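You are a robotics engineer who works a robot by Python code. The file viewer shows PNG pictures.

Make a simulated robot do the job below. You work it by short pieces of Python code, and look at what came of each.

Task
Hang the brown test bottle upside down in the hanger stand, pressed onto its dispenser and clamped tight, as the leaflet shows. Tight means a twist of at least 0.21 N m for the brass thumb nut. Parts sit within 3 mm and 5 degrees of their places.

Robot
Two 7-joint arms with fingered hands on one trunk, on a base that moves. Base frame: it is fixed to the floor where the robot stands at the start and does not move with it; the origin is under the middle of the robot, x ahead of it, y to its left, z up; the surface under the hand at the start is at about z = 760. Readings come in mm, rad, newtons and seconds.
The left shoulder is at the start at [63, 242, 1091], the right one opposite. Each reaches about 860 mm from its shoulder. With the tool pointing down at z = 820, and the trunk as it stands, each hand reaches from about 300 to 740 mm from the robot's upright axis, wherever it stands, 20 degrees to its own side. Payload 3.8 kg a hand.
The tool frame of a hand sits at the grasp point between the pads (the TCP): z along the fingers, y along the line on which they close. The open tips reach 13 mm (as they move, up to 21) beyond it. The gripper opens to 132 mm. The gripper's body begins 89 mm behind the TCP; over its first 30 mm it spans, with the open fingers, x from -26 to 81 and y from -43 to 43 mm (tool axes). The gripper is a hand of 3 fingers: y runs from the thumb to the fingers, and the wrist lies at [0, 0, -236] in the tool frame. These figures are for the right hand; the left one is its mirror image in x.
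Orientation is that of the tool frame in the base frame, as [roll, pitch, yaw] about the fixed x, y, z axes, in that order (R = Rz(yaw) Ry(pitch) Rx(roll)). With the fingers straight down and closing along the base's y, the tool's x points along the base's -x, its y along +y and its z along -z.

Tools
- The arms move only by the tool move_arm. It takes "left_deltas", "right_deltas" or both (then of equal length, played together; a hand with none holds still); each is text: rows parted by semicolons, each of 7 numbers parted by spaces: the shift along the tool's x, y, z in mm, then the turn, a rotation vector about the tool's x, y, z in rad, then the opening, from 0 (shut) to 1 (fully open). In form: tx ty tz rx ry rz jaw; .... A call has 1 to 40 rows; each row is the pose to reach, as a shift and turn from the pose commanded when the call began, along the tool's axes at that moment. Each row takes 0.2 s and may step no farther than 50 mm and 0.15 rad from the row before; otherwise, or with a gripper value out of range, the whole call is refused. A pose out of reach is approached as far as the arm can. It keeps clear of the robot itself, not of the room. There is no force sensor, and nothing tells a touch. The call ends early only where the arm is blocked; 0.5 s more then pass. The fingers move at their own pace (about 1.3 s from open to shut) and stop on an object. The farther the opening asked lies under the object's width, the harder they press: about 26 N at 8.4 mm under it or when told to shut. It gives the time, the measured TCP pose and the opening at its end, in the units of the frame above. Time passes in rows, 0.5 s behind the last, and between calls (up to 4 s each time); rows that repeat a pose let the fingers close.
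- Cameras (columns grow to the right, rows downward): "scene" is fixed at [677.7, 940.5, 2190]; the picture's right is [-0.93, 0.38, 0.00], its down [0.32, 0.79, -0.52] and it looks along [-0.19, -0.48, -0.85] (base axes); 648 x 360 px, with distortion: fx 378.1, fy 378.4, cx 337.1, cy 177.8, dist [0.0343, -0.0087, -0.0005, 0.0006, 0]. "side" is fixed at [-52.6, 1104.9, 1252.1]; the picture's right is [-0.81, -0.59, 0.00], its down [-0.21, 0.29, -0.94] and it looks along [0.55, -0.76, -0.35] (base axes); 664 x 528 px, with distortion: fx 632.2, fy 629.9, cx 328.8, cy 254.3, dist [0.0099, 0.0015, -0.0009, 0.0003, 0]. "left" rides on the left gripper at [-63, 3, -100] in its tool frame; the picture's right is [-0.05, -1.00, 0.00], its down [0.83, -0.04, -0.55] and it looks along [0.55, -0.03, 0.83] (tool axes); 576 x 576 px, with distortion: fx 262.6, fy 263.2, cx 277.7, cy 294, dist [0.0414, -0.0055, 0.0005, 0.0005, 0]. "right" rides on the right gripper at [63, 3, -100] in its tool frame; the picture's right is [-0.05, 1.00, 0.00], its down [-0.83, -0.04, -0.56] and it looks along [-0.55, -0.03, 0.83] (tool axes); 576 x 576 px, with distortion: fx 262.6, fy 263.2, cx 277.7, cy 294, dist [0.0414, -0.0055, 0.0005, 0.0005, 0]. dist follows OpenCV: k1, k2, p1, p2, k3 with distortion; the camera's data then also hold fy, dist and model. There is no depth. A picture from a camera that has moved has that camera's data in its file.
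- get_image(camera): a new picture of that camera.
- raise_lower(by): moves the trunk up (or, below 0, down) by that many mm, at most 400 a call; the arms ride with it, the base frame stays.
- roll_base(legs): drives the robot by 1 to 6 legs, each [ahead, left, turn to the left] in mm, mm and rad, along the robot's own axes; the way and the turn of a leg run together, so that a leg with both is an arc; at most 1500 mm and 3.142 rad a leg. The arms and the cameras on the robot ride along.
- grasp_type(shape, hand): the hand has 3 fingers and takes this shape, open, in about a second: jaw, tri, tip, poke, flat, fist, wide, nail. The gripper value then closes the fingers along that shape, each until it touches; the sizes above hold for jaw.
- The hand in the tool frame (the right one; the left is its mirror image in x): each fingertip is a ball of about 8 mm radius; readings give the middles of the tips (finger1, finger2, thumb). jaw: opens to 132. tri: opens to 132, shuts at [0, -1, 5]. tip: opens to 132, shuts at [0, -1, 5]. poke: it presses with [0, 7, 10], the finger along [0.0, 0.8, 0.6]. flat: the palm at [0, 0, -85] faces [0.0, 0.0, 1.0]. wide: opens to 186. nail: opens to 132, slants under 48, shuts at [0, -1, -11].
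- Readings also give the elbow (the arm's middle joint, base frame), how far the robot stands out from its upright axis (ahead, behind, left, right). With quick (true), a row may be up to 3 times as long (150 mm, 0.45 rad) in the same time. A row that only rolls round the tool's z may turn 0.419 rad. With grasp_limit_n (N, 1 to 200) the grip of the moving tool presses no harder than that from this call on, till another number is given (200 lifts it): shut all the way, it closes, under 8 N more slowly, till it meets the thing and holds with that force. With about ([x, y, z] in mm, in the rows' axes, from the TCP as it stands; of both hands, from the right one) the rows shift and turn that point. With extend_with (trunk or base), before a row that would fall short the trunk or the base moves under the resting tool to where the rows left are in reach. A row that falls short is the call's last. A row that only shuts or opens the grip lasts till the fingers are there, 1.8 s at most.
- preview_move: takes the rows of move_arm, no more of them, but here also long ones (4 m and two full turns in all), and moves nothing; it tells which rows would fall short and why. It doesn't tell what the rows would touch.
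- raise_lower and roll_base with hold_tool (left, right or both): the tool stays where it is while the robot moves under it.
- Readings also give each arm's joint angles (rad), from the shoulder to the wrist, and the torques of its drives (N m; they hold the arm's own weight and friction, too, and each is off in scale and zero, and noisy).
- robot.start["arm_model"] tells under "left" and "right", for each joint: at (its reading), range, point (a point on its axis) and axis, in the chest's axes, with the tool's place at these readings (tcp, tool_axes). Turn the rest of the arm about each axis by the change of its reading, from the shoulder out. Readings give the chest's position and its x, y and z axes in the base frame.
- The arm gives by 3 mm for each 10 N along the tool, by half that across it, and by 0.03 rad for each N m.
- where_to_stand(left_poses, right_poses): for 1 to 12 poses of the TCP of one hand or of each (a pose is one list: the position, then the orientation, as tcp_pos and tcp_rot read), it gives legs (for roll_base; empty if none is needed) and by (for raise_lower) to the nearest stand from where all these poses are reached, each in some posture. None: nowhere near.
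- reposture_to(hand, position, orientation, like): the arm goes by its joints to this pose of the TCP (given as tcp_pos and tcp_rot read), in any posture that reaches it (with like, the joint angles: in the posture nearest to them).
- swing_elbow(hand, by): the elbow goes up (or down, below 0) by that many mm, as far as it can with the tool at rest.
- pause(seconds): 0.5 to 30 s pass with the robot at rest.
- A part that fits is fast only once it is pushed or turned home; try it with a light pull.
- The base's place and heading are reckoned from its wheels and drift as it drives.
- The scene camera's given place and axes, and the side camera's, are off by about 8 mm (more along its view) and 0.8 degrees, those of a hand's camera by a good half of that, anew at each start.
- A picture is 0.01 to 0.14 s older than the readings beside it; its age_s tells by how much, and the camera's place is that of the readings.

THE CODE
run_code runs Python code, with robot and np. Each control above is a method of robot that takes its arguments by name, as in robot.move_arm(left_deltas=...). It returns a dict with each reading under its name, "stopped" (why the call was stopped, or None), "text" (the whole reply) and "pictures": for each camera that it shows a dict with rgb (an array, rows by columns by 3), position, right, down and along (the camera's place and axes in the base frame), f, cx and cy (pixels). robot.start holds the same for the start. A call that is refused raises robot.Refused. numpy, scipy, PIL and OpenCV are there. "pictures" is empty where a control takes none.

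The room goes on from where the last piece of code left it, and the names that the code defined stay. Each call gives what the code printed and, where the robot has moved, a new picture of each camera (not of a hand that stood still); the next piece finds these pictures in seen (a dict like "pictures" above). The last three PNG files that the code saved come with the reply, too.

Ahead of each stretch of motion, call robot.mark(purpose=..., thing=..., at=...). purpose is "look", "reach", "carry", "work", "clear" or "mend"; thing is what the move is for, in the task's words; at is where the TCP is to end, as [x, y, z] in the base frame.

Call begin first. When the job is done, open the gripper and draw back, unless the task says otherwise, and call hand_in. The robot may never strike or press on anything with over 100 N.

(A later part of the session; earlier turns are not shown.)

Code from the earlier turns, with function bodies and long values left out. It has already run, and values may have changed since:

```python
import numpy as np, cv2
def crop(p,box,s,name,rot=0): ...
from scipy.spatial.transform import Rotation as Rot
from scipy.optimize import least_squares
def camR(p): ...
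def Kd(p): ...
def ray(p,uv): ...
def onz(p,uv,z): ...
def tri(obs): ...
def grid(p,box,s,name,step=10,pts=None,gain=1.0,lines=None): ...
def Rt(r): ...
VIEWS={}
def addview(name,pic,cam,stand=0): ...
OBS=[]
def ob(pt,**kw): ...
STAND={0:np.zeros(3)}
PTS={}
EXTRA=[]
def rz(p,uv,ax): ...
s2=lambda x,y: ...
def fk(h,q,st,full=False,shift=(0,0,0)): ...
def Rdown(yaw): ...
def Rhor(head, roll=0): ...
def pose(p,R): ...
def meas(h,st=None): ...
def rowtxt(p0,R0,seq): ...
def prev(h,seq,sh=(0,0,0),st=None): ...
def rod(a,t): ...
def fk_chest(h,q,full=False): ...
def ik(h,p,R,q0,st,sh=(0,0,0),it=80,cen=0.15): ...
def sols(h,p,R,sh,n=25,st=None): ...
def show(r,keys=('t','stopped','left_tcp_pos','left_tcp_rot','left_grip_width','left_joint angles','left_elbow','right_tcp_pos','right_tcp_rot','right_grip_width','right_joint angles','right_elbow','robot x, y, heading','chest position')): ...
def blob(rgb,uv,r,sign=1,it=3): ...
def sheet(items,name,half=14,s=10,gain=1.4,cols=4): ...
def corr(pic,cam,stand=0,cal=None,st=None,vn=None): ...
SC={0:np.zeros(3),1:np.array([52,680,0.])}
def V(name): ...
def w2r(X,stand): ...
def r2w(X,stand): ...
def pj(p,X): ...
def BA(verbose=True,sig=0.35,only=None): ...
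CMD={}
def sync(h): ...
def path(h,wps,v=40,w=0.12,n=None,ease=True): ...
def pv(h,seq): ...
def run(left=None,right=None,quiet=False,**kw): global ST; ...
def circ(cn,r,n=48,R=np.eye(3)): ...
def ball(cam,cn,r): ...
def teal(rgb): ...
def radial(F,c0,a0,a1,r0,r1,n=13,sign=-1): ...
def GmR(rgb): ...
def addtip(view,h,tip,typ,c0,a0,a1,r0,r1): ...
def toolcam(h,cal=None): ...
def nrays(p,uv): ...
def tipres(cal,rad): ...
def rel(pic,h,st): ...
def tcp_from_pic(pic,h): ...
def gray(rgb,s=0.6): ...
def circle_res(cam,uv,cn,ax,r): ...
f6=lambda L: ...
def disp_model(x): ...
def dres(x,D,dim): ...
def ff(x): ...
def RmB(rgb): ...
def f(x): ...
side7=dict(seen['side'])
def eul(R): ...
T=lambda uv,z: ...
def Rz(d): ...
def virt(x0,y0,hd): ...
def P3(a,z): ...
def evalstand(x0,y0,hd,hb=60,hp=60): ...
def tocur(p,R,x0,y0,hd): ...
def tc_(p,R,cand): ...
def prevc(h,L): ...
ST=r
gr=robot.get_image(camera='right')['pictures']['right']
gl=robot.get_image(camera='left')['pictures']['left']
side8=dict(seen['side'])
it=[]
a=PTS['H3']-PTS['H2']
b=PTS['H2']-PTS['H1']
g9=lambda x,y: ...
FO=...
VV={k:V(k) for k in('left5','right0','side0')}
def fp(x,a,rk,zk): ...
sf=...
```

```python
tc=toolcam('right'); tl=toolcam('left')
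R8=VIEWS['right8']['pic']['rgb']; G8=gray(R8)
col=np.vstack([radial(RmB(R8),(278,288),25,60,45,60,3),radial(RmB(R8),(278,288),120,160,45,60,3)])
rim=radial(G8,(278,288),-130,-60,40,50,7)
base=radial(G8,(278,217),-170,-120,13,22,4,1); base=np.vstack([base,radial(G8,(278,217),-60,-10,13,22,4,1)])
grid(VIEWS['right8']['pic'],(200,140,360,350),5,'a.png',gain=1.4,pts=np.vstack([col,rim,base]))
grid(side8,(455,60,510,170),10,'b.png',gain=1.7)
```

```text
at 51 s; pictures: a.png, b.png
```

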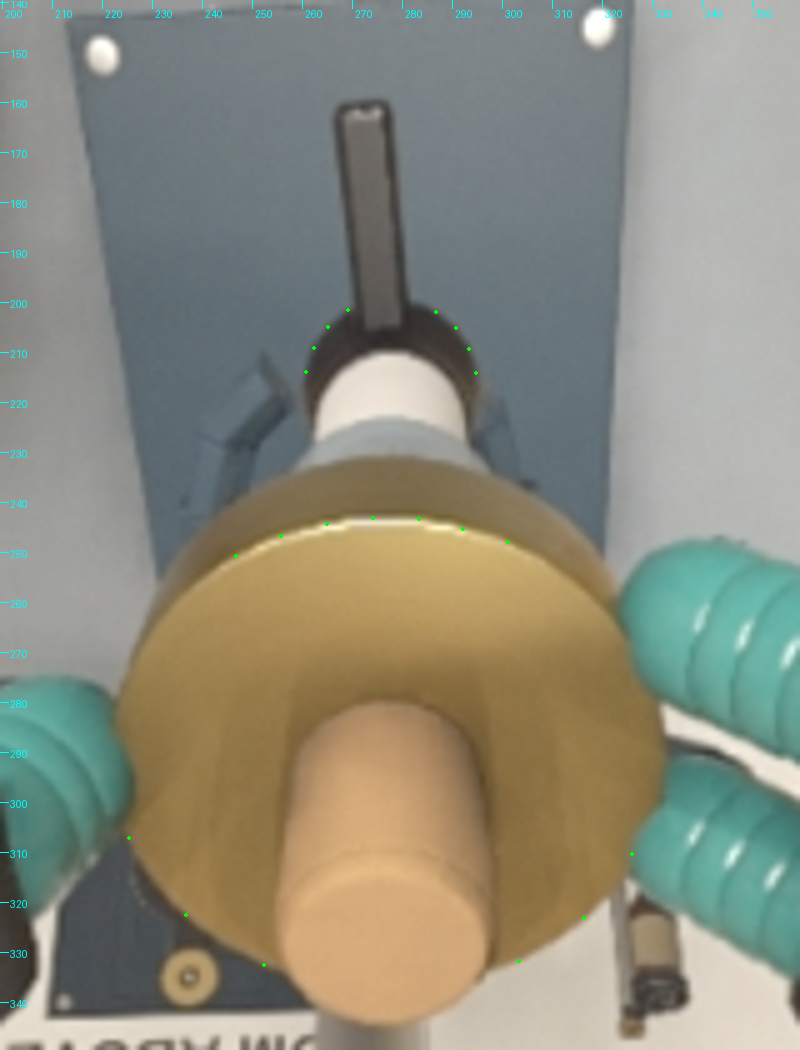

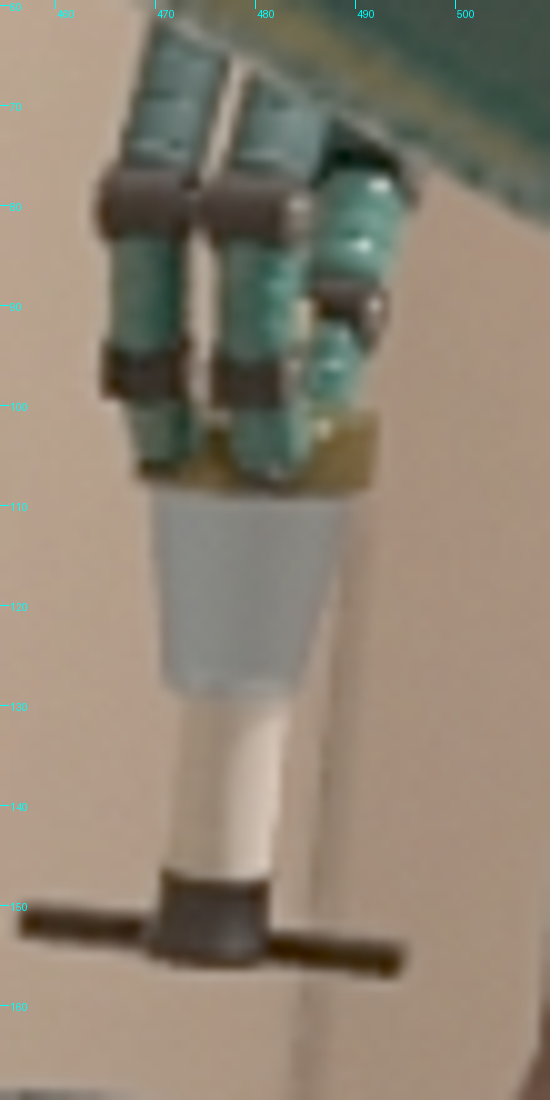

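```python
p8,Rr8=tcp_from_pic(VIEWS['right8']['pic'],'right')
v8=V('right8'); vl=V('left5'); vs=V('side0')
# world pose of the tool consistent with the fitted view
def toolworld(vw):
    v=V(vw); t=toolcam(VIEWS[vw]['cam']); R=Rot.from_matrix(camR(v).T@camR(t)).as_matrix(); return v['position']-R@t['position'],R
pw,Rw=toolworld('right8'); print(pw,r2w(p8,2))
def f(x):
    p=x[:3]; R=Rot.from_rotvec(x[3:6]).as_matrix(); ax=R[:,2]; hb,zb=x[6],x[7]
    r=[circle_res(tc,np.vstack([col,rim]),p,ax,25.5)/.15,circle_res(tc,base,p+ax*x[8],ax,x[9])/.3]
    fr=p+R@np.array([hb,0,zb]); bk=p+R@np.array([-hb,0,zb]); W=lambda X:pw+Rw@X
    r+=[(pj(tc,fr)[0]-(271.9,160.7))/.5,(pj(vl,W(fr))[0]-(489.2,239.7))/1,(pj(vl,W(bk))[0]-(528.7,157))/1,(pj(vs,W(fr))[0]-(495,155.4))/.5,(pj(vs,W(bk))[0]-(456.4,151.5))/.5]
    r.append((x[6:]-[42,114,119,13])/[2,2,2,1])
    return np.concatenate(r)
sD=least_squares(f,[0,2,0,0,0,0,42,114,119,13],loss='soft_l1'); print(sD.x[:3],np.degrees(sD.x[3:6]),sD.x[6:]); print(sD.fun)
Rd=Rot.from_rotvec(sD.x[3:6]).as_matrix(); pD=sD.x[:3]
FKw=np.array([542.5,-226.6]); YAW=3.7
# offset between map frame and what the arm is told, from this view
dY=np.degrees(Rot.from_matrix(Rw@CMD['right'][1].T).as_rotvec()); print('world - cmd',pw-CMD['right'][0],dY)
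print('robot frame: fork',w2r(P3(FKw,902.4),2),'meas-cmd',p8-CMD['right'][0],meas('right')[0]-CMD['right'][0])
```

```text
[ 500.23 -223.31 1073.04] [ 500.65 -223.2  1073.24]
[-0.77  2.32  0.61] [ 0.18 -0.69 -3.09] [ 42.89 116.22 119.79  14.54]
[-3.49 -0.17  0.69  1.43 -0.01 -1.08 -0.6   0.07 -0.11  0.36  0.85 -0.36  0.28  0.11 -0.07 -0.19  0.29 -0.07  0.28  0.08 -0.18 -0.35 -0.03 -0.7  -0.16 -0.03
 -0.61 -0.61 -0.33  1.19 -0.81  0.45  1.11  0.39  1.54]
world - cmd [-7.71 -1.25 -1.96] [0.24 0.05 0.21]
robot frame: fork [ 553.19 -225.86  902.4 ] meas-cmd [ 3.41 -0.24 -1.76] [ 4.16 -1.03 -1.9 ]
at 51 s; pictures: none, as the robot has not moved
```

```python
def resync(h,pic):
    p1,R1=meas(h); p2,R2=tcp_from_pic(pic,h)
    CMD[h]=((p1+p2)/2,Rot.from_matrix([R1,R2]).mean().as_matrix())
resync('right',gr); resync('left',gl)
FKr=w2r(P3(FKw,902.4),2); YAWr=YAW-np.degrees(STAND[2][2])
Rh=Rdown(YAWr)@Rd.T
def hand_for(zc,d=(0,0)): return np.array([FKr[0]+d[0],FKr[1]+d[1],zc])-Rh@pD
seq=path('right',[(hand_for(1052),Rh,0.31),(hand_for(1020),Rh,0.31),(hand_for(940),Rh,0.31)],v=20)
print(len(seq),pv('right',seq)); print(np.array([s_[0] for s_ in seq]))
robot.mark(purpose='carry',thing='dispenser',at=[float(a) for a in hand_for(920)])
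r=run(right=seq)
gl=robot.get_image(camera='left')['pictures']['left']; gs=robot.get_image(camera='side')['pictures']['side']
grid(gl,(430,60,576,220),7,'a.png',gain=1.7)
grid(gs,(415,125,495,235),10,'b.png',gain=1.7)
```

```text
10 every row is in reach
[[ 523.23 -224.25 1071.47]
 [ 543.94 -227.04 1063.74]
 [ 552.44 -228.18 1052.71]
 [ 552.44 -228.18 1035.27]
 [ 552.44 -228.18 1015.38]
 [ 552.44 -228.18  996.69]
 [ 552.44 -228.18  978.  ]
 [ 552.44 -228.18  959.31]
 [ 552.44 -228.18  946.22]
 [ 552.44 -228.18  940.61]]
right t 53.0 pos [ 553.3 -229.8  940.5] err [ 0.86 -1.62 -0.11] rot err(deg,base) [-0.01  0.05 -0.02] grip 44.1 
  q [2.215, 0.578, -1.468, 1.555, 1.861, -1.47, -0.321] tau [13.09, 3.86, 6.63, -2.83, 0.06, 0.07, -0.17] elbow [439.1, -506.0, 1198.0] tips [[12.1, 31.2, 4.3], [-11.8, 31.8, 5.3], [-0.3, -30.5, 4.6]] chest [125.5, -212.1, 1101.8]
at 53 s; pictures: scene, right, side, a.png, b.png
```

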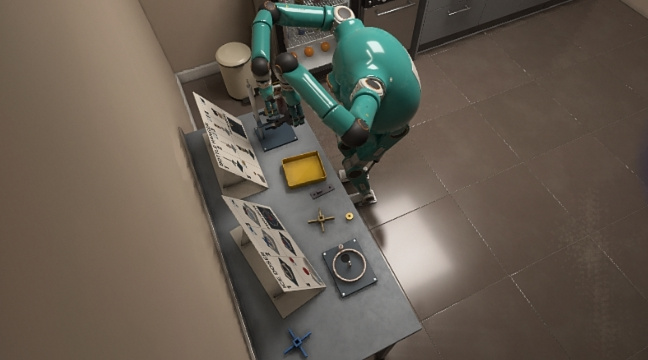

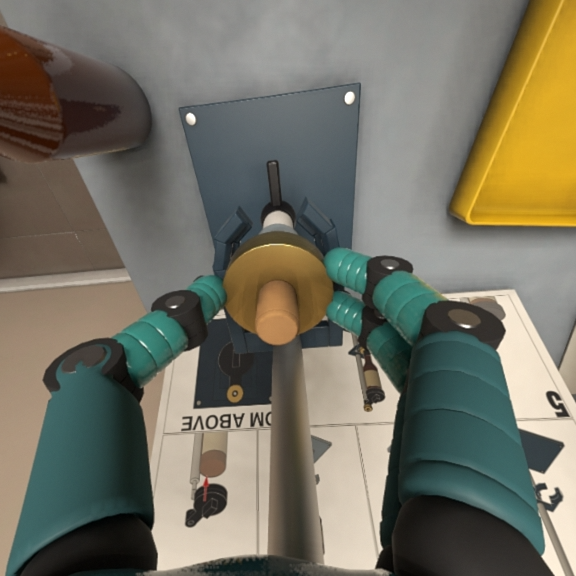

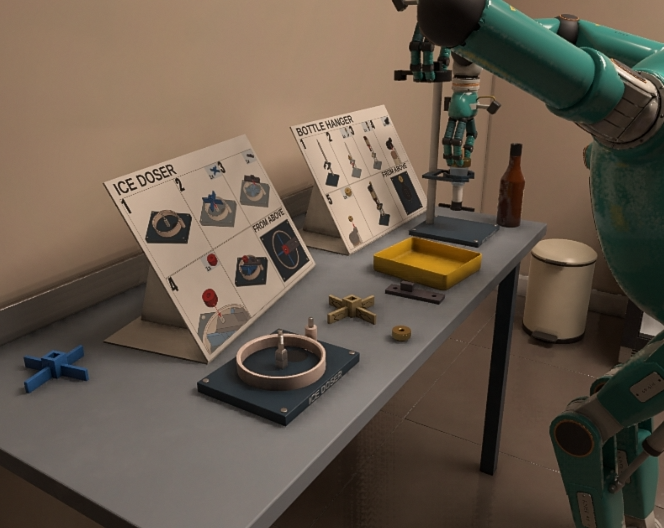

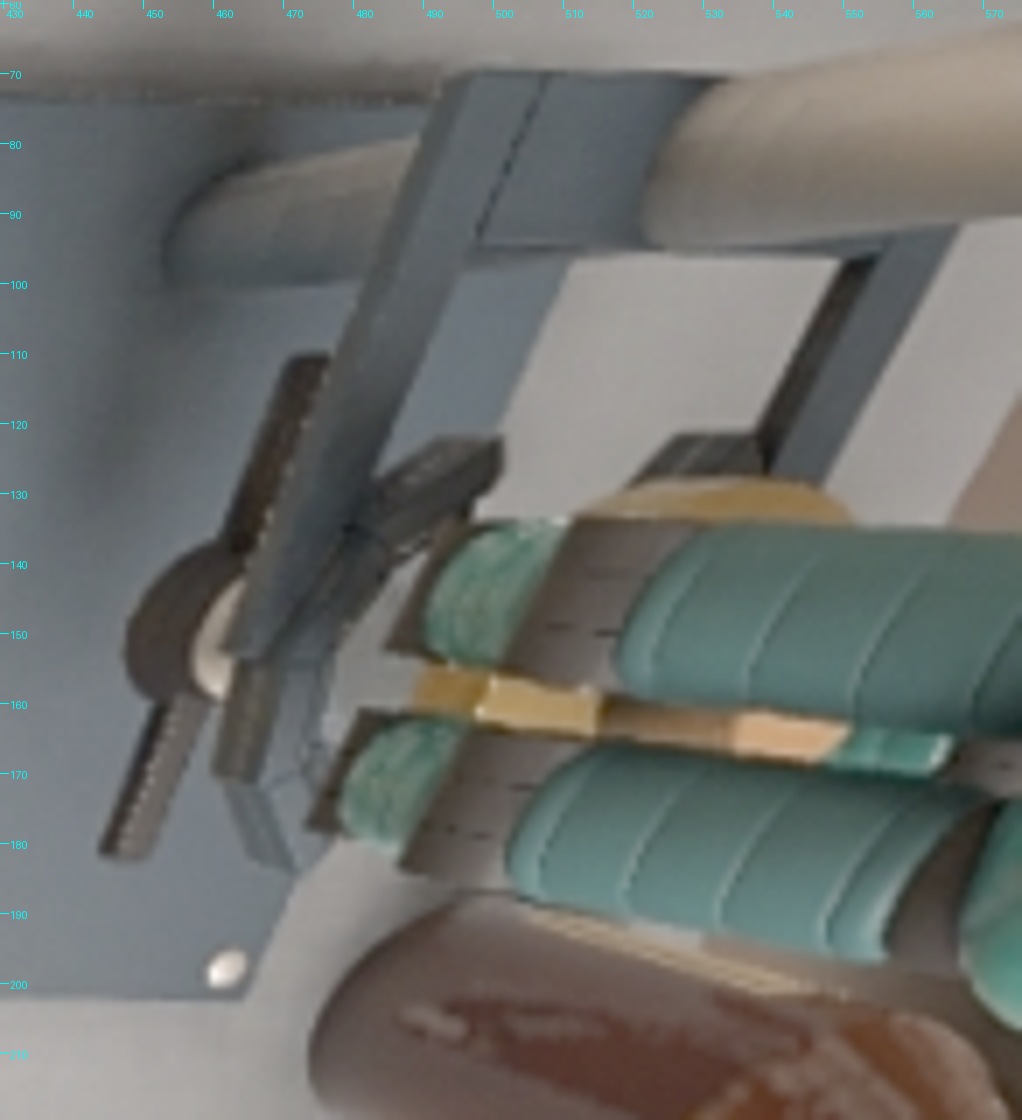

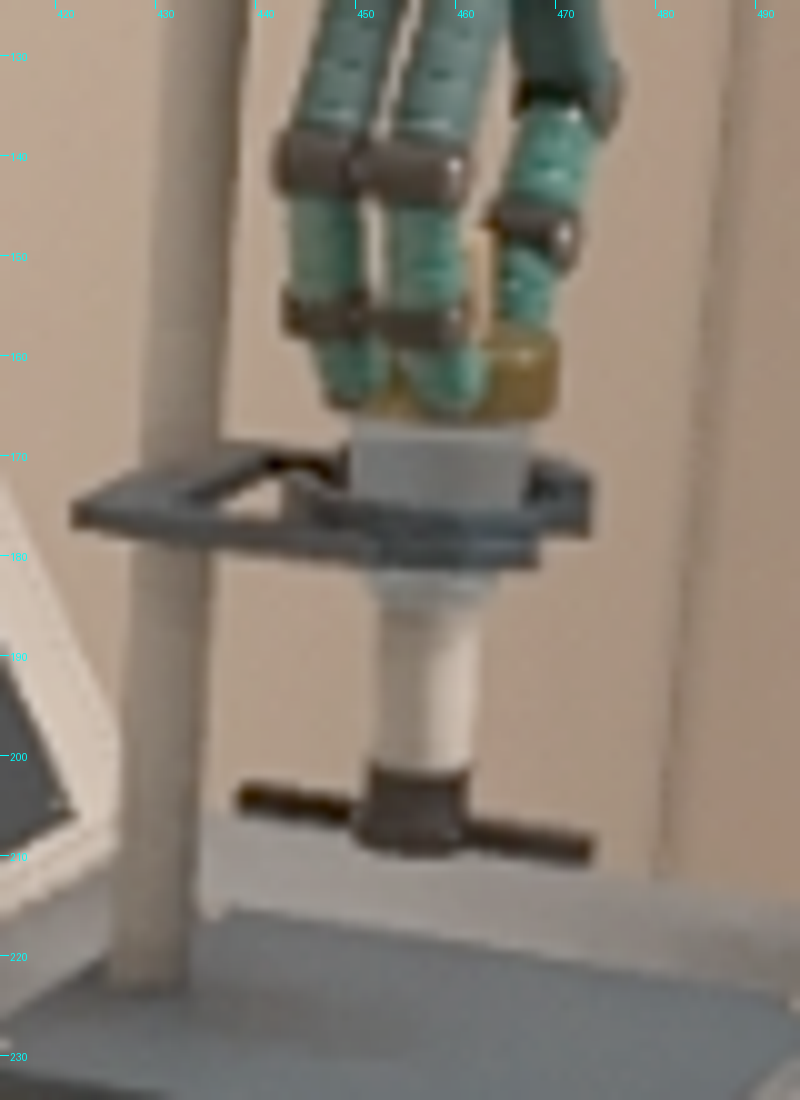

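```python
addview('right9',dict(seen['right']),'right',2); R9=seen['right']['rgb']
ob('H1',right9=blob(R9,(191,119),9,1)); ob('H2',right9=blob(R9,(349,98),9,1))
BA(only=['H1','H2','posttop'])
v=V('right9'); pw,Rw=toolworld('right9')
x=sf.x
lines=[pj(v,[fp(x,a,0,0) for a in s_*np.array([30,60,90,120,150])]) for s_ in(1,-1)]+[pj(v,[fp(x,a,1,2) for a in s_*np.array([30,60,90,120,150])]) for s_ in(1,-1)]
grid(seen['right'],(200,150,360,300),7,'a.png',gain=1.7,lines=lines)
grid(seen['right'],(200,150,360,300),7,'b.png',gain=1.7)
crop(seen['right'],(180,310,410,440),5,'c.png',180)
print('collar',pw+Rw@pD,'fork',x[:2]); Rdw=Rw@Rd; print(np.degrees(Rot.from_matrix(Rdw@Rdown(YAW).T).as_rotvec()))
```

```text
scene [-1.71 -0.99 -7.96] [ 0.64 -0.42 -0.63] sd [3.95 3.89 3.18] [0.14 0.14 0.15]
side [1.14 4.84 0.01] [-0.11  0.07  0.16] sd [2.49 2.05 2.4 ] [0.11 0.12 0.12]
left [ 0.02  5.99 -1.38] [ 0.2  -0.27  0.26] sd [0.46 0.47 0.53] [0.16 0.12 0.12]
right [ 3.27 -3.21 -2.34] [ 0.08 -0.22 -0.32] sd [0.32 0.33 0.51] [0.12 0.11 0.1 ]
stand 1 [-0.67 -4.13] 0.0032134739221939567
stand 2 [-10.68  -2.81] 0.20571555098211605
 vn right0 [ 0.1  -0.09  0.32] [ 0.07  0.03 -0.02]
 vn left0 [0.09 0.11 0.  ] [-0.03 -0.03  0.08]
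 vn right1 [-0.05  0.11 -0.08] [ 0.   -0.02 -0.04]
 vn left1 [-0.24 -0.08  0.15] [ 0.01 -0.07 -0.09]
 vn right2 [-0.14  0.25  0.25] [-0.05  0.06 -0.13]
 vn right5 [-0.32  0.2   0.09] [-0.09 -0.13  0.15]
 vn right6 [-0.03 -0.13 -0.59] [ 0.03 -0.02 -0.02]
 vn right7 [ 0.2   0.57 -0.35] [-0.09  0.02  0.04]
 vn left2 [0.52 0.05 0.2 ] [-0.02  0.05  0.02]
 vn right8 [ 0.18 -0.37  0.02] [ 0.08 -0.03 -0.05]
 vn left5 [-0.   -0.46  0.19] [ 0.13  0.05 -0.01]
 vn right9 [-0.21  0.11 -0.11] [-0.   -0.04 -0.01]
H1 [ 471.33 -298.57  772.49] sd [1.54 1.47 1.3 ] right0:0.2 side0:0.6 scene0:0.2 right8:0.1 left5:0.1 right9:0.1
H2 [ 462.76 -167.1   772.48] sd [1.36 1.21 1.28] right0:0.2 side0:0.2 scene0:0.3 right8:0.1 left5:0.2 right9:0.1
posttop [ 606.44 -222.93 1105.01] sd [1.7  1.41 0.79] right8:0.1 side0:0.2 scene0:0.4
collar [ 542.72 -227.35  939.22] fork [ 542.62 -226.18]
[-0.09  0.14  0.06]
at 53 s; pictures: a.png, b.png, c.png
```

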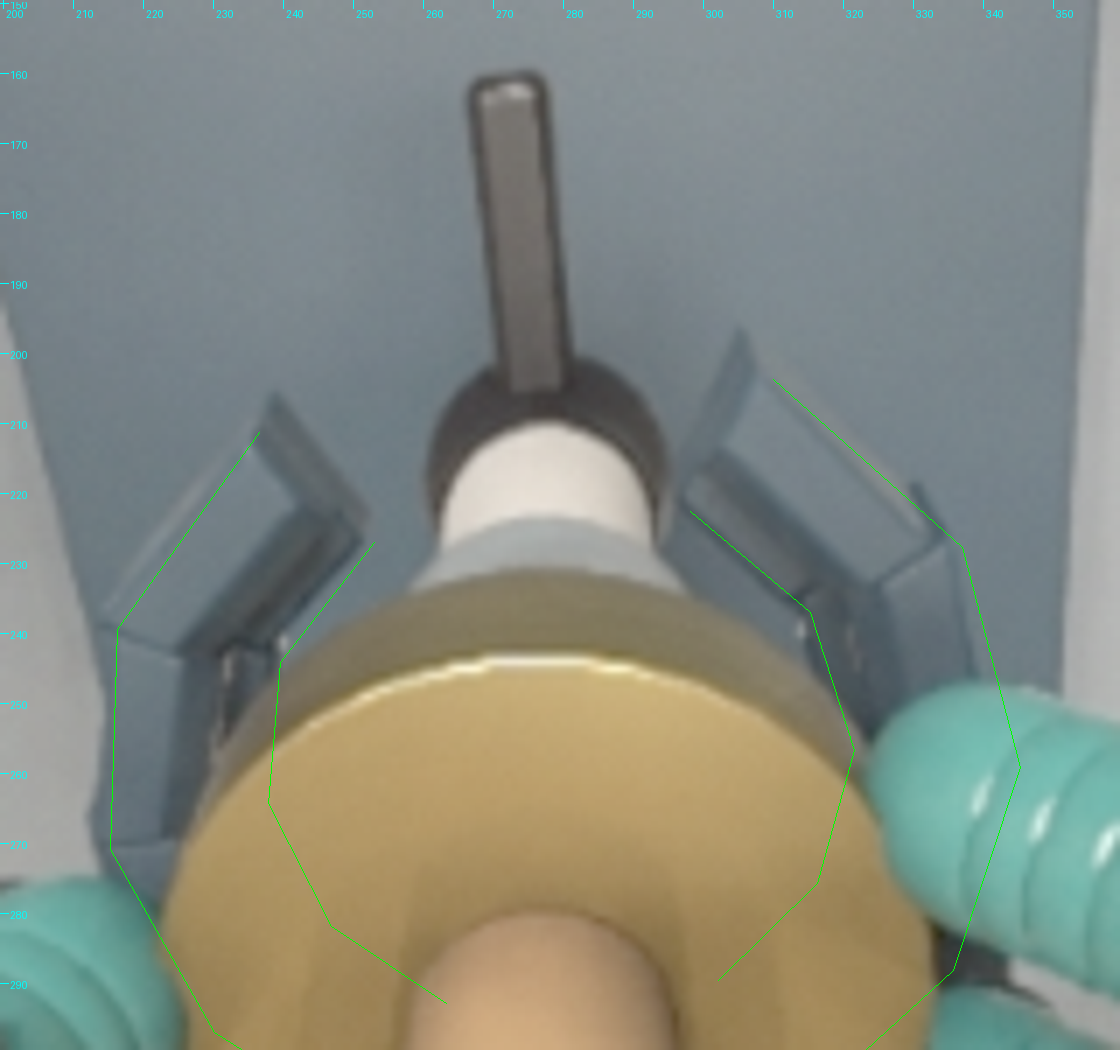

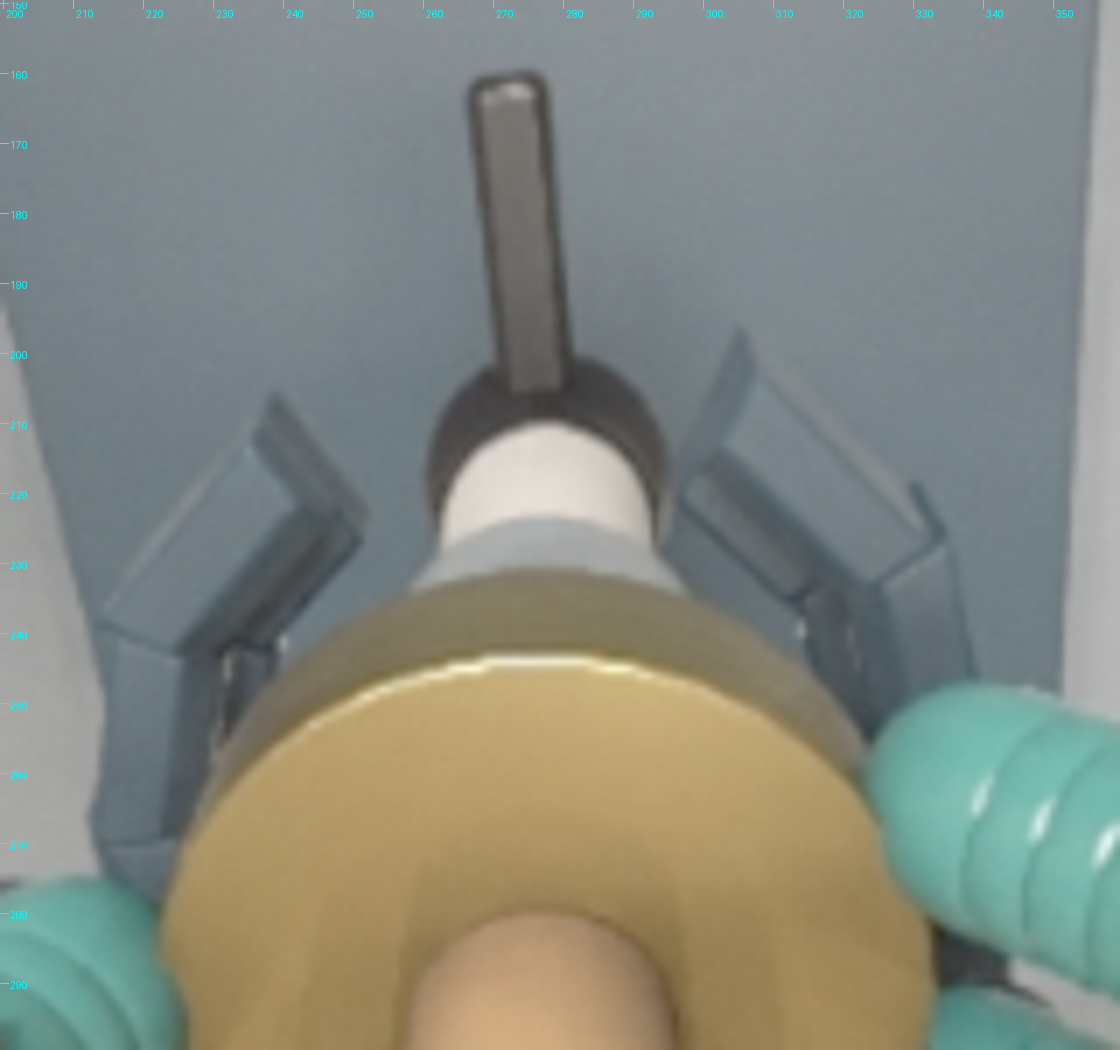

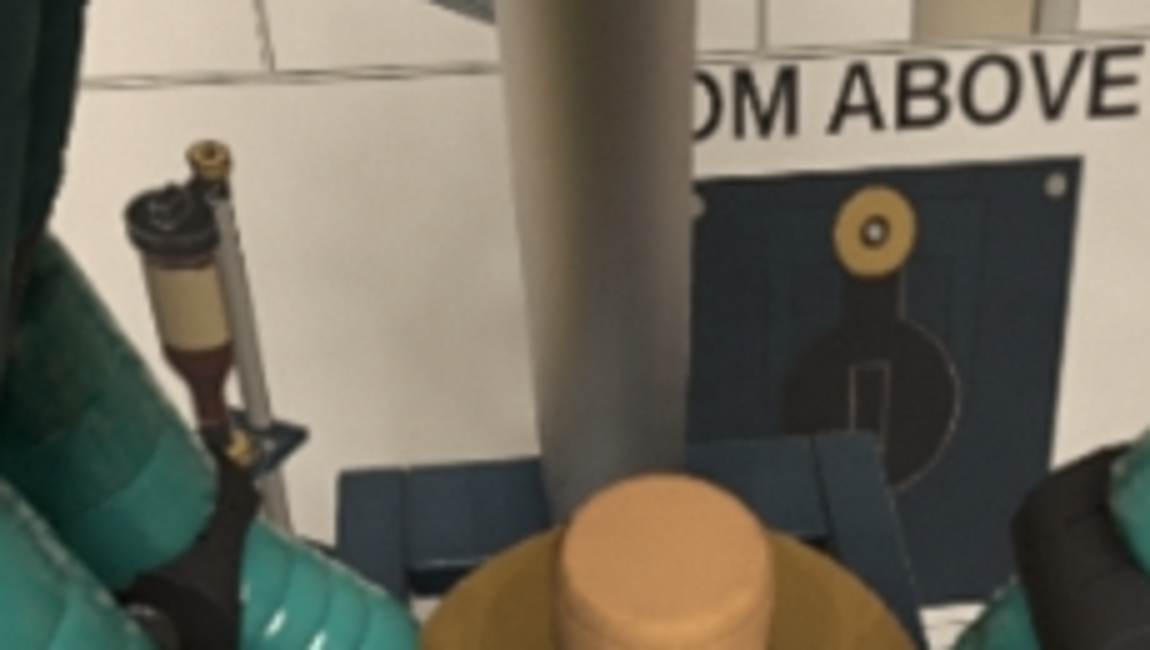

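```python
p0,R0=CMD['right']; pl=p0+[-0.3,0.2,-17.6]
r=run(right=[(p0+[-0.3,0.2,-8],R0,0.31),(p0+[-0.3,0.2,-14],R0,0.31),(pl,R0,0.31),(pl,R0,0.31),(pl,R0,0.31),(pl,R0,0.355),(pl,R0,0.38),(pl,R0,0.42)])
robot.mark(purpose='clear',thing='dispenser',at=[float(a) for a in pl+[-25,0,70]])
r=run(right=path('right',[(pl+[0,0,30],R0,0.55),(pl+[-25,0,70],R0,0.75)],v=30))
gl=robot.get_image(camera='left')['pictures']['left']; gs=robot.get_image(camera='side')['pictures']['side']
grid(gl,(430,60,576,220),7,'a.png',gain=1.7)
grid(gs,(415,125,495,235),10,'b.png',gain=1.7)
```

```text
right t 55.2 pos [ 551.7 -228.8  921.7] err [-0.44 -0.82 -1.31] rot err(deg,base) [-0.07 -0.06  0.04] grip 54.1 
  q [2.189, 0.571, -1.48, 1.569, 1.833, -1.445, -0.307] tau [13.26, 4.51, 6.58, -2.34, 0.13, -0.05, -0.11] elbow [442.0, -504.6, 1188.9] tips [[11.9, 35.2, 6.4], [-12.2, 35.7, 6.0], [-0.6, -36.0, 3.5]] chest [125.5, -212.1, 1101.8]
right t 57.4 pos [ 525.4 -227.7  993.9] err [-1.74  0.28  0.89] rot err(deg,base) [-0.07 -0.06  0.04] grip 96.5 
  q [2.293, 0.627, -1.396, 1.625, 1.937, -1.546, -0.26] tau [12.46, 3.64, 6.24, -2.16, 0.06, 0.12, -0.04] elbow [425.1, -510.7, 1225.7] tips [[12.1, 57.9, 4.6], [-12.7, 57.7, 3.9], [0.3, -57.4, 4.7]] chest [125.2, -212.4, 1099.5]
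at 57 s; pictures: scene, right, side, a.png, b.png
```

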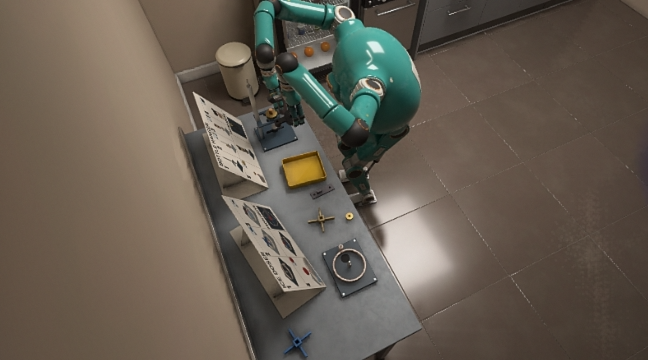

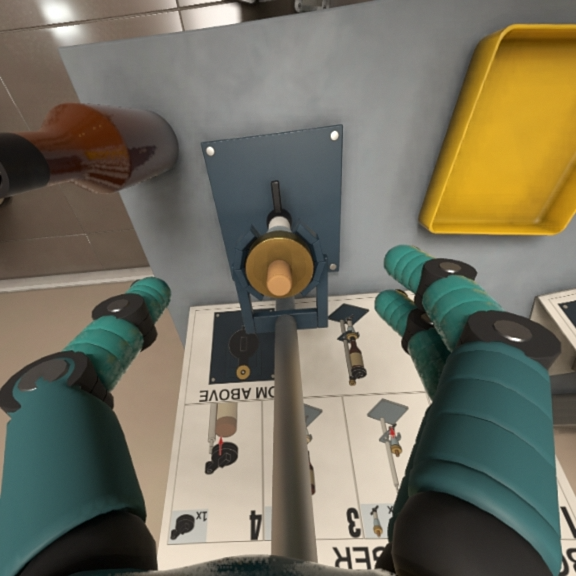

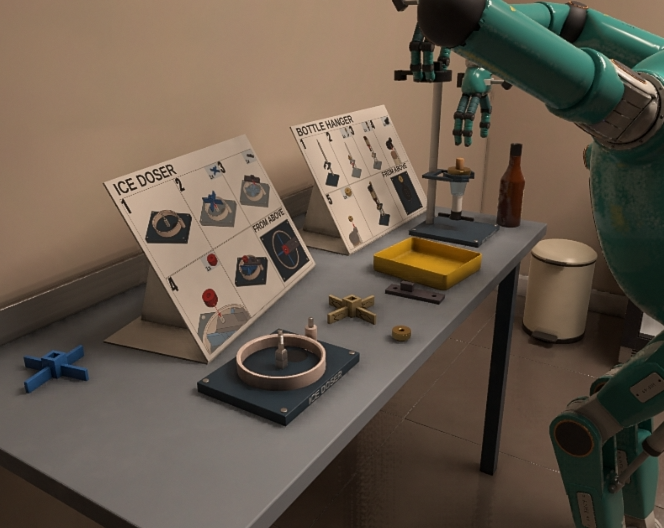

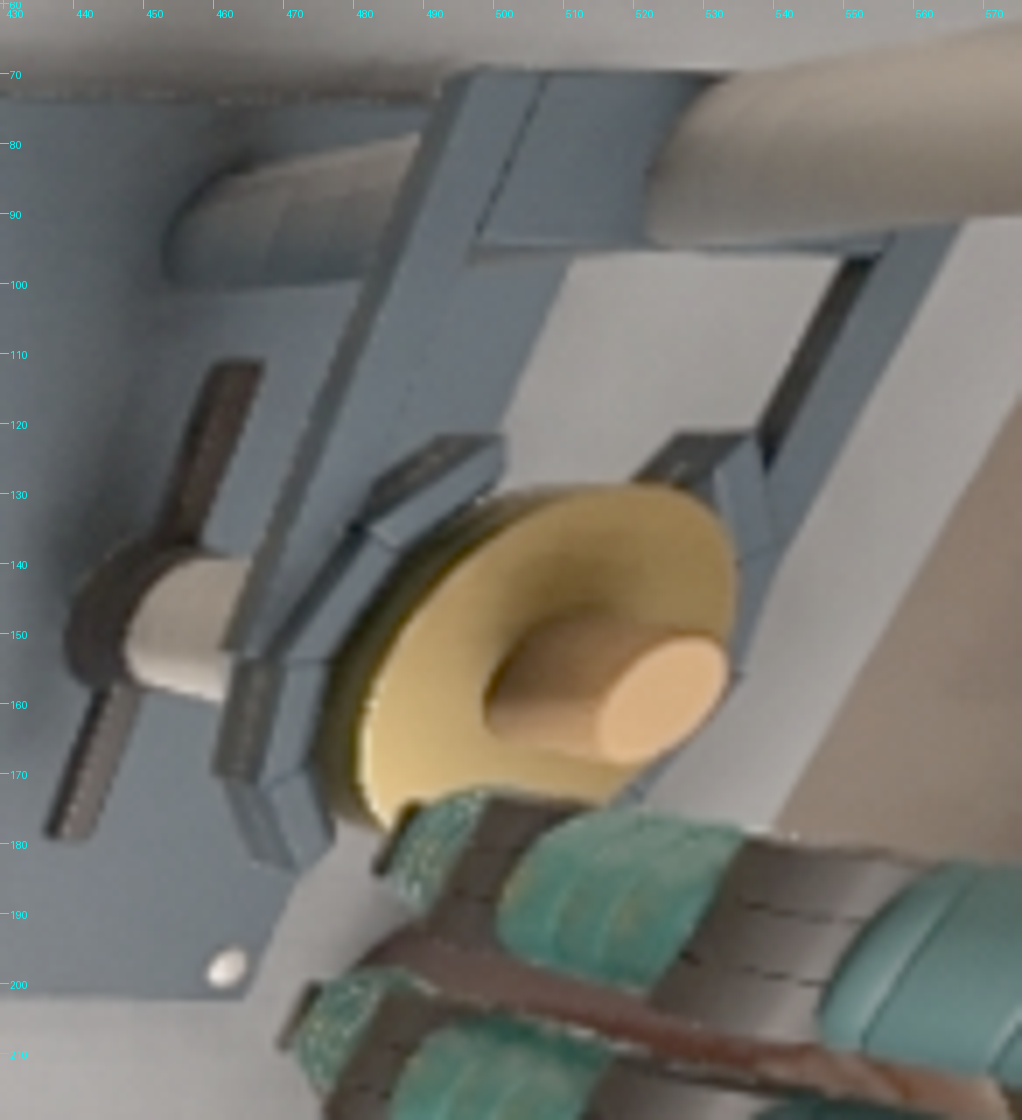

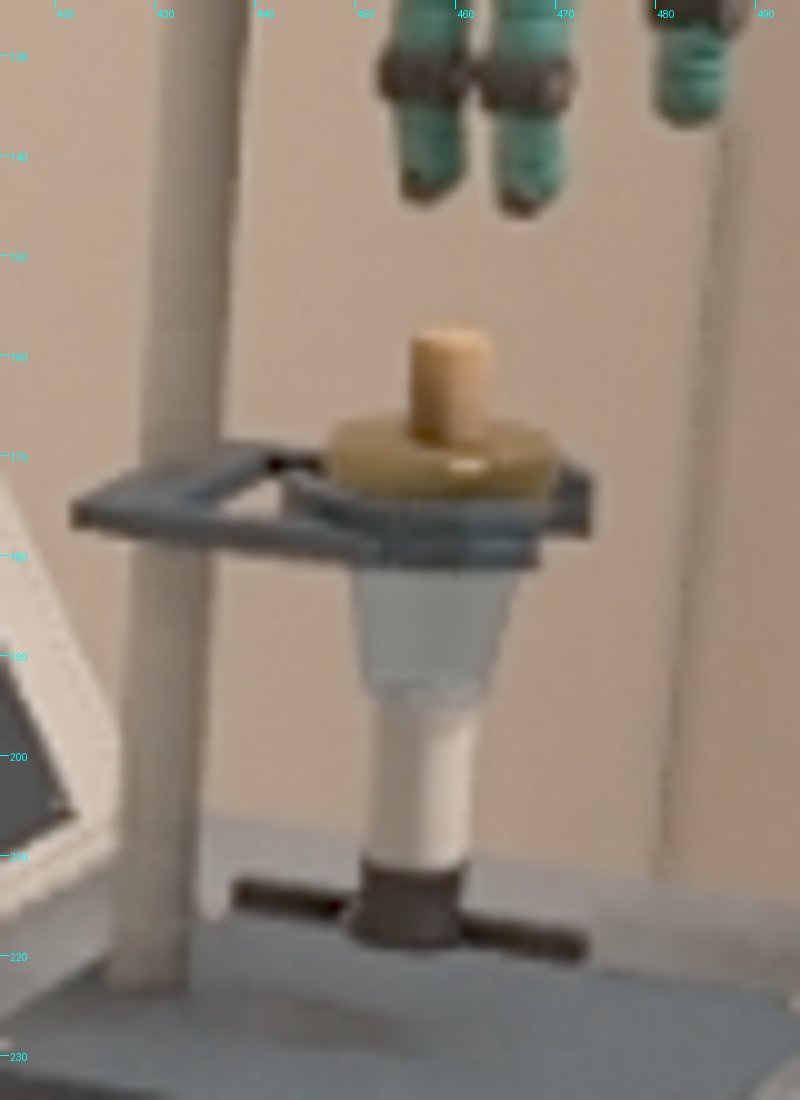

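```python
addview('right10',dict(seen['right']),'right',2); R10=seen['right']['rgb']; addview('left6',dict(gl),'left',2); L6=gl['rgb']
ob('H1',right10=blob(R10,(210,151),7,1),left6=(462.0,197.8)); ob('H2',right10=blob(R10,(334,135),7,1),left6=blob(L6,(386,195),4.5,1)+[.2,-.2]); ob('H3',right10=blob(R10,(333,267),4,1),left6=blob(L6,(417,81),6,1)+[.3,-.7])
ob('nut',left6=blob(L6,(113,212),3.5,-1))
grid(seen['right'],(230,170,340,310),8,'a.png',gain=1.5,pts=[o[2] for o in OBS if o[1]=='right10'])
crop(seen['right'],(200,300,400,400),6,'b.png',180)
```

```text
at 57 s; pictures: a.png, b.png
```

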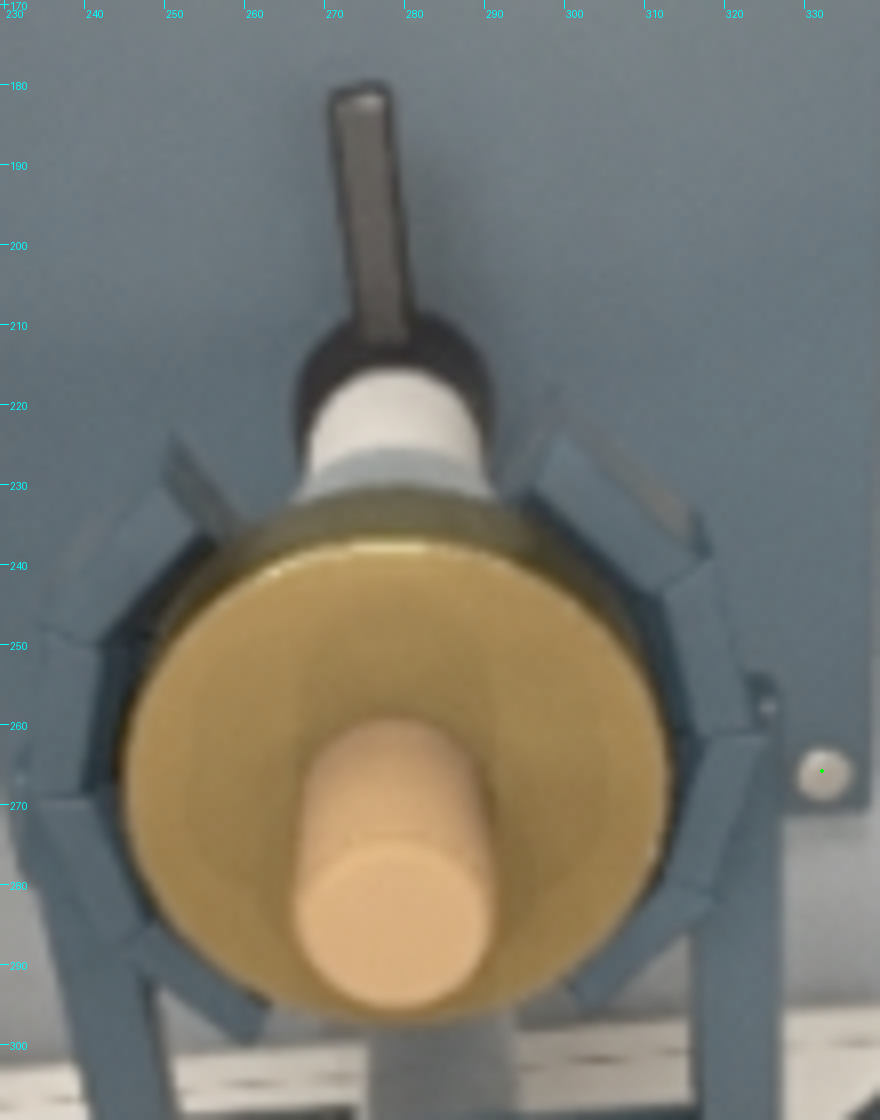

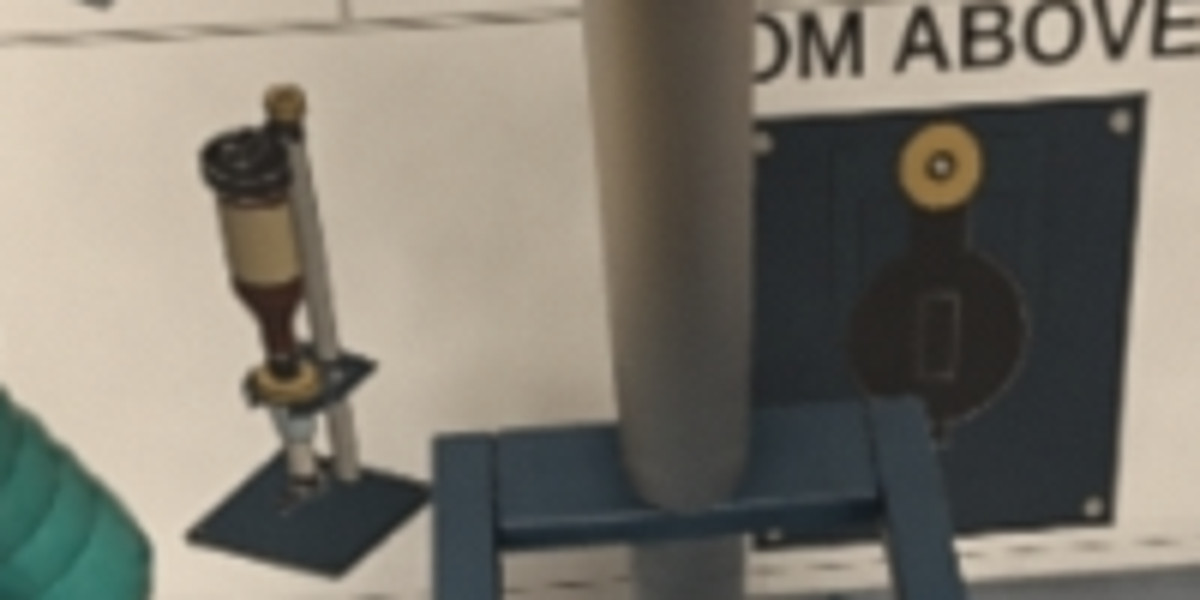

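```python
ob('spigB',right10=(278.8,284.9),left6=(430+661/7-.5,60+699/7-.5),side0=(459.7,158.0))
ob('barB',right10=(274.4,180.6),left6=(430+68/7-.5,60+834/7-.5),side0=(473.3,218.9))
BA(only=['spigB','barB','posttop','bottop','stud'])
print('bar yaw',np.degrees(np.arctan2(*(PTS['spigB']-PTS['barB'])[[1,0]])))
SP=w2r(PTS['spigB'],2); BT=w2r(PTS['bottop'],2); PT=w2r(PTS['posttop'],2); print(SP,BT,PT)
HS=[((12,74,5),9),((-12,74,5),9),((0,-75,4),9),((12,74,-25),11),((-12,74,-25),11),((0,-74,-25),11),((0,65,-55),24),((0,-62,-55),14),((0,0,-115),45),((63,3,-108),22),((0,0,-170),35),((0,0,-236),38)]
def segd(X,a,b):
    t=np.clip((X-a)@(b-a)/((b-a)@(b-a)),0,1); return np.linalg.norm(X-a-t*(b-a))
def clear(T,Q,pts=None,bottle=True):
    S=[(T+Q@np.array(c,float),r) for c,r in HS]
    if pts is not None: S+=[(pts[3]+(pts[5]-pts[3])*a,45) for a in(0,.25,.5,.75)]
    d={}
    if bottle: d['bot']=min(min(segd(X,P3(BT,760),P3(BT,865))-29,segd(X,P3(BT,860),P3(BT,950))-14)-r for X,r in S)
    d['post']=min(segd(X,P3(PT,770),P3(PT,1140))-10-r for X,r in S)
    d['fork']=min(segd(X,P3(SP,800),P3(SP,905))-40-r for X,r in S)
    d['table']=min(np.linalg.norm([max(400-X[0],0),max(-428-X[1],0),max(X[2]-761,0)])-r for X,r in S)
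    return {k:int(v) for k,v in d.items()}
hb=58; Rb=Rhor(hb); pb=P3(BT,848); pre=pb-Rb[:,2]*95
q0=np.array(ST['right_joint angles'])
for nm,g in dict(a=[.14,.3,.1,2.17,-1.5,1.0,.39],a2=[.14,.3,.1,2.17,1.6,-1.0,-2.7],b=[1.27,1.39,-1.78,2.21,1.37,.77,-2.0],c=[1.27,1.39,-1.78,2.21,-1.77,-.77,1.14]).items():
    q,e,m,el=ik('right',pre,Rb,g,ST,cen=0.02); print(nm,q,round(e,1),round(m,2),el)
    for a in np.linspace(0,1,9)[1:]:
        T,Q,pp,_=fk('right',q0+(q-q0)*a,ST,True); print('    ',T.round(0),Q[:,2],clear(T,Q,pp))
```

```text
scene [-1.64 -1.   -8.08] [ 0.64 -0.41 -0.63] sd [3.92 3.88 3.11] [0.14 0.14 0.15]
side [ 1.32  5.06 -0.28] [-0.1   0.06  0.18] sd [2.42 1.99 2.34] [0.1  0.12 0.11]
left [ 0.1   5.94 -1.45] [ 0.18 -0.28  0.25] sd [0.44 0.43 0.49] [0.14 0.11 0.11]
right [ 3.25 -3.21 -2.31] [ 0.08 -0.21 -0.32] sd [0.32 0.31 0.49] [0.11 0.11 0.1 ]
stand 1 [-0.73 -3.94] 0.00023153864202102122
stand 2 [-10.59  -2.91] 0.22194733150211352
 vn right0 [ 0.09 -0.13  0.38] [ 0.08  0.03 -0.02]
 vn left0 [0.09 0.09 0.02] [-0.03 -0.03  0.08]
 vn right1 [-0.06  0.1  -0.1 ] [ 0.01 -0.02 -0.04]
 vn left1 [-0.24 -0.09  0.14] [ 0.01 -0.06 -0.09]
 vn right2 [-0.14  0.24  0.25] [-0.05  0.06 -0.13]
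 vn right5 [-0.31  0.21  0.09] [-0.09 -0.12  0.15]
 vn right6 [-0.02 -0.13 -0.58] [ 0.03 -0.01 -0.02]
 vn right7 [ 0.18  0.56 -0.34] [-0.08  0.01  0.04]
 vn left2 [0.51 0.06 0.22] [-0.02  0.05  0.02]
 vn right8 [ 0.2  -0.46 -0.  ] [ 0.1  -0.03 -0.05]
 vn left5 [-0.01 -0.54  0.33] [0.13 0.05 0.01]
 vn right9 [-0.17  0.   -0.15] [ 0.01 -0.04  0.  ]
 vn right10 [-0.03  0.18  0.04] [-0.04  0.   -0.02]
 vn left6 [ 0.03  0.11 -0.22] [-0.01 -0.01 -0.01]
barB [ 499.17 -230.39  799.42] sd [1.45 1.31 1.29] right10:0.3 left6:0.5 side0:0.3
bottop [ 462.55 -362.98  958.57] sd [1.52 1.66 1.29] right0:0.3 side0:0.4 scene0:0.2 right8:0.0
posttop [ 606.34 -222.85 1104.94] sd [1.65 1.35 0.75] right8:0.1 side0:0.2 scene0:0.3
spigB [ 541.86 -227.18  938.99] sd [1.45 1.26 0.87] right10:0.0 left6:0.1 side0:0.2
stud [ 606.34 -222.84 1139.48] sd [1.65 1.36 1.18] side0:0.4 scene0:1.3
bar yaw 4.298356694277612
[ 552.39 -226.06  938.99] [ 472.56 -361.55  958.57] [ 616.88 -221.98 1104.94]
a [ 0.06  0.44  0.26  2.09 -1.16  1.17  0.23] 0.0 0.43 [   5.84 -585.21  810.75]
     [ 585. -148.  969.] [ 0.21  0.42 -0.88] {'bot': 146, 'post': 6, 'fork': 0, 'table': 164}
     [ 637. -106. 1004.] [ 0.41  0.74 -0.54] {'bot': 94, 'post': -12, 'fork': 61, 'table': 174}
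     [ 677. -133. 1065.] [ 0.58  0.81 -0.08] {'bot': 54, 'post': -47, 'fork': 86, 'table': 207}
     [ 684. -219. 1109.] [0.64 0.69 0.33] {'bot': 27, 'post': -7, 'fork': 82, 'table': 156}
     [ 646. -316. 1112.] [0.59 0.56 0.59] {'bot': 43, 'post': 55, 'fork': 87, 'table': 129}
     [ 579. -380. 1069.] [0.5  0.58 0.64] {'bot': 26, 'post': 135, 'fork': 117, 'table': 124}
     [ 507. -409.  979.] [0.5  0.74 0.45] {'bot': 14, 'post': 200, 'fork': 137, 'table': 96}
     [ 422. -442.  848.] [0.53 0.85 0.  ] {'bot': 78, 'post': 268, 'fork': 207, 'table': 75}
a2 [ 0.07  0.38  0.3   2.09  1.94 -1.23 -2.88] 0.0 0.12 [  11.05 -567.85  801.58]
     [ 482. -192.  955.] [-0.22  0.22 -0.95] {'bot': 81, 'post': 47, 'fork': 11, 'table': 159}
     [ 447. -167.  944.] [-0.38  0.45 -0.81] {'bot': 94, 'post': 47, 'fork': 7, 'table': 126}
     [ 432. -161.  948.] [-0.45  0.66 -0.6 ] {'bot': 53, 'post': 75, 'fork': 12, 'table': 119}
     [ 434. -177.  953.] [-0.41  0.84 -0.36] {'bot': 25, 'post': 89, 'fork': 3, 'table': 127}
     [ 448. -217.  948.] [-0.26  0.96 -0.14] {'bot': -20, 'post': 81, 'fork': -12, 'table': 127}
     [ 459. -278.  926.] [-0.02  1.    0.01] {'bot': -26, 'post': 82, 'fork': 2, 'table': 85}
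     [ 454. -355.  890.] [0.26 0.96 0.06] {'bot': 17, 'post': 154, 'fork': 97, 'table': 43}
     [ 422. -442.  848.] [0.53 0.85 0.  ] {'bot': 78, 'post': 268, 'fork': 207, 'table': 75}
b [ 1.24  1.59 -1.84  2.12  0.87  0.91 -1.56] 0.0 0.39 [ 187.55 -772.42 1094.05]
     [ 577. -240.  941.] [ 0.09  0.22 -0.97] {'bot': 91, 'post': 11, 'fork': 25, 'table': 151}
     [ 615. -262.  897.] [ 0.22  0.38 -0.9 ] {'bot': 47, 'post': -6, 'fork': 0, 'table': 97}
     [ 633. -292.  859.] [ 0.33  0.52 -0.79] {'bot': 32, 'post': -14, 'fork': -10, 'table': 55}
     [ 629. -325.  831.] [ 0.43  0.62 -0.66] {'bot': 21, 'post': 24, 'fork': 3, 'table': 28}
     [ 603. -358.  813.] [ 0.49  0.7  -0.51] {'bot': 9, 'post': 75, 'fork': 27, 'table': 15}
     [ 556. -389.  809.] [ 0.53  0.77 -0.35] {'bot': -29, 'post': 139, 'fork': 70, 'table': 19}
     [ 494. -416.  820.] [ 0.54  0.82 -0.18] {'bot': -2, 'post': 212, 'fork': 134, 'table': 46}
     [ 422. -442.  848.] [0.53 0.85 0.  ] {'bot': 78, 'post': 268, 'fork': 207, 'table': 75}
c [ 1.26  1.59 -1.87  2.12 -2.27 -0.91  1.57] 0.0 0.39 [ 189.28 -772.07 1095.1 ]
     [ 643. -320.  954.] [ 0.38 -0.12 -0.92] {'bot': 95, 'post': 3, 'fork': 62, 'table': 173}
     [ 723. -414.  946.] [ 0.68 -0.26 -0.69] {'bot': 107, 'post': 93, 'fork': 101, 'table': 170}
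     [ 761. -487.  958.] [ 0.87 -0.31 -0.37] {'bot': 84, 'post': 153, 'fork': 156, 'table': 158}
     [ 758. -524.  972.] [ 0.97 -0.22 -0.06] {'bot': 76, 'post': 216, 'fork': 181, 'table': 144}
     [ 720. -523.  972.] [0.99 0.   0.16] {'bot': 110, 'post': 208, 'fork': 204, 'table': 133}
     [ 649. -498.  948.] [0.92 0.31 0.24] {'bot': 101, 'post': 184, 'fork': 165, 'table': 113}
     [ 548. -465.  903.] [0.77 0.62 0.17] {'bot': 22, 'post': 192, 'fork': 133, 'table': 90}
     [ 422. -442.  848.] [0.53 0.85 0.  ] {'bot': 78, 'post': 268, 'fork': 207, 'table': 75}
at 57 s; pictures: none, as the robot has not moved
```

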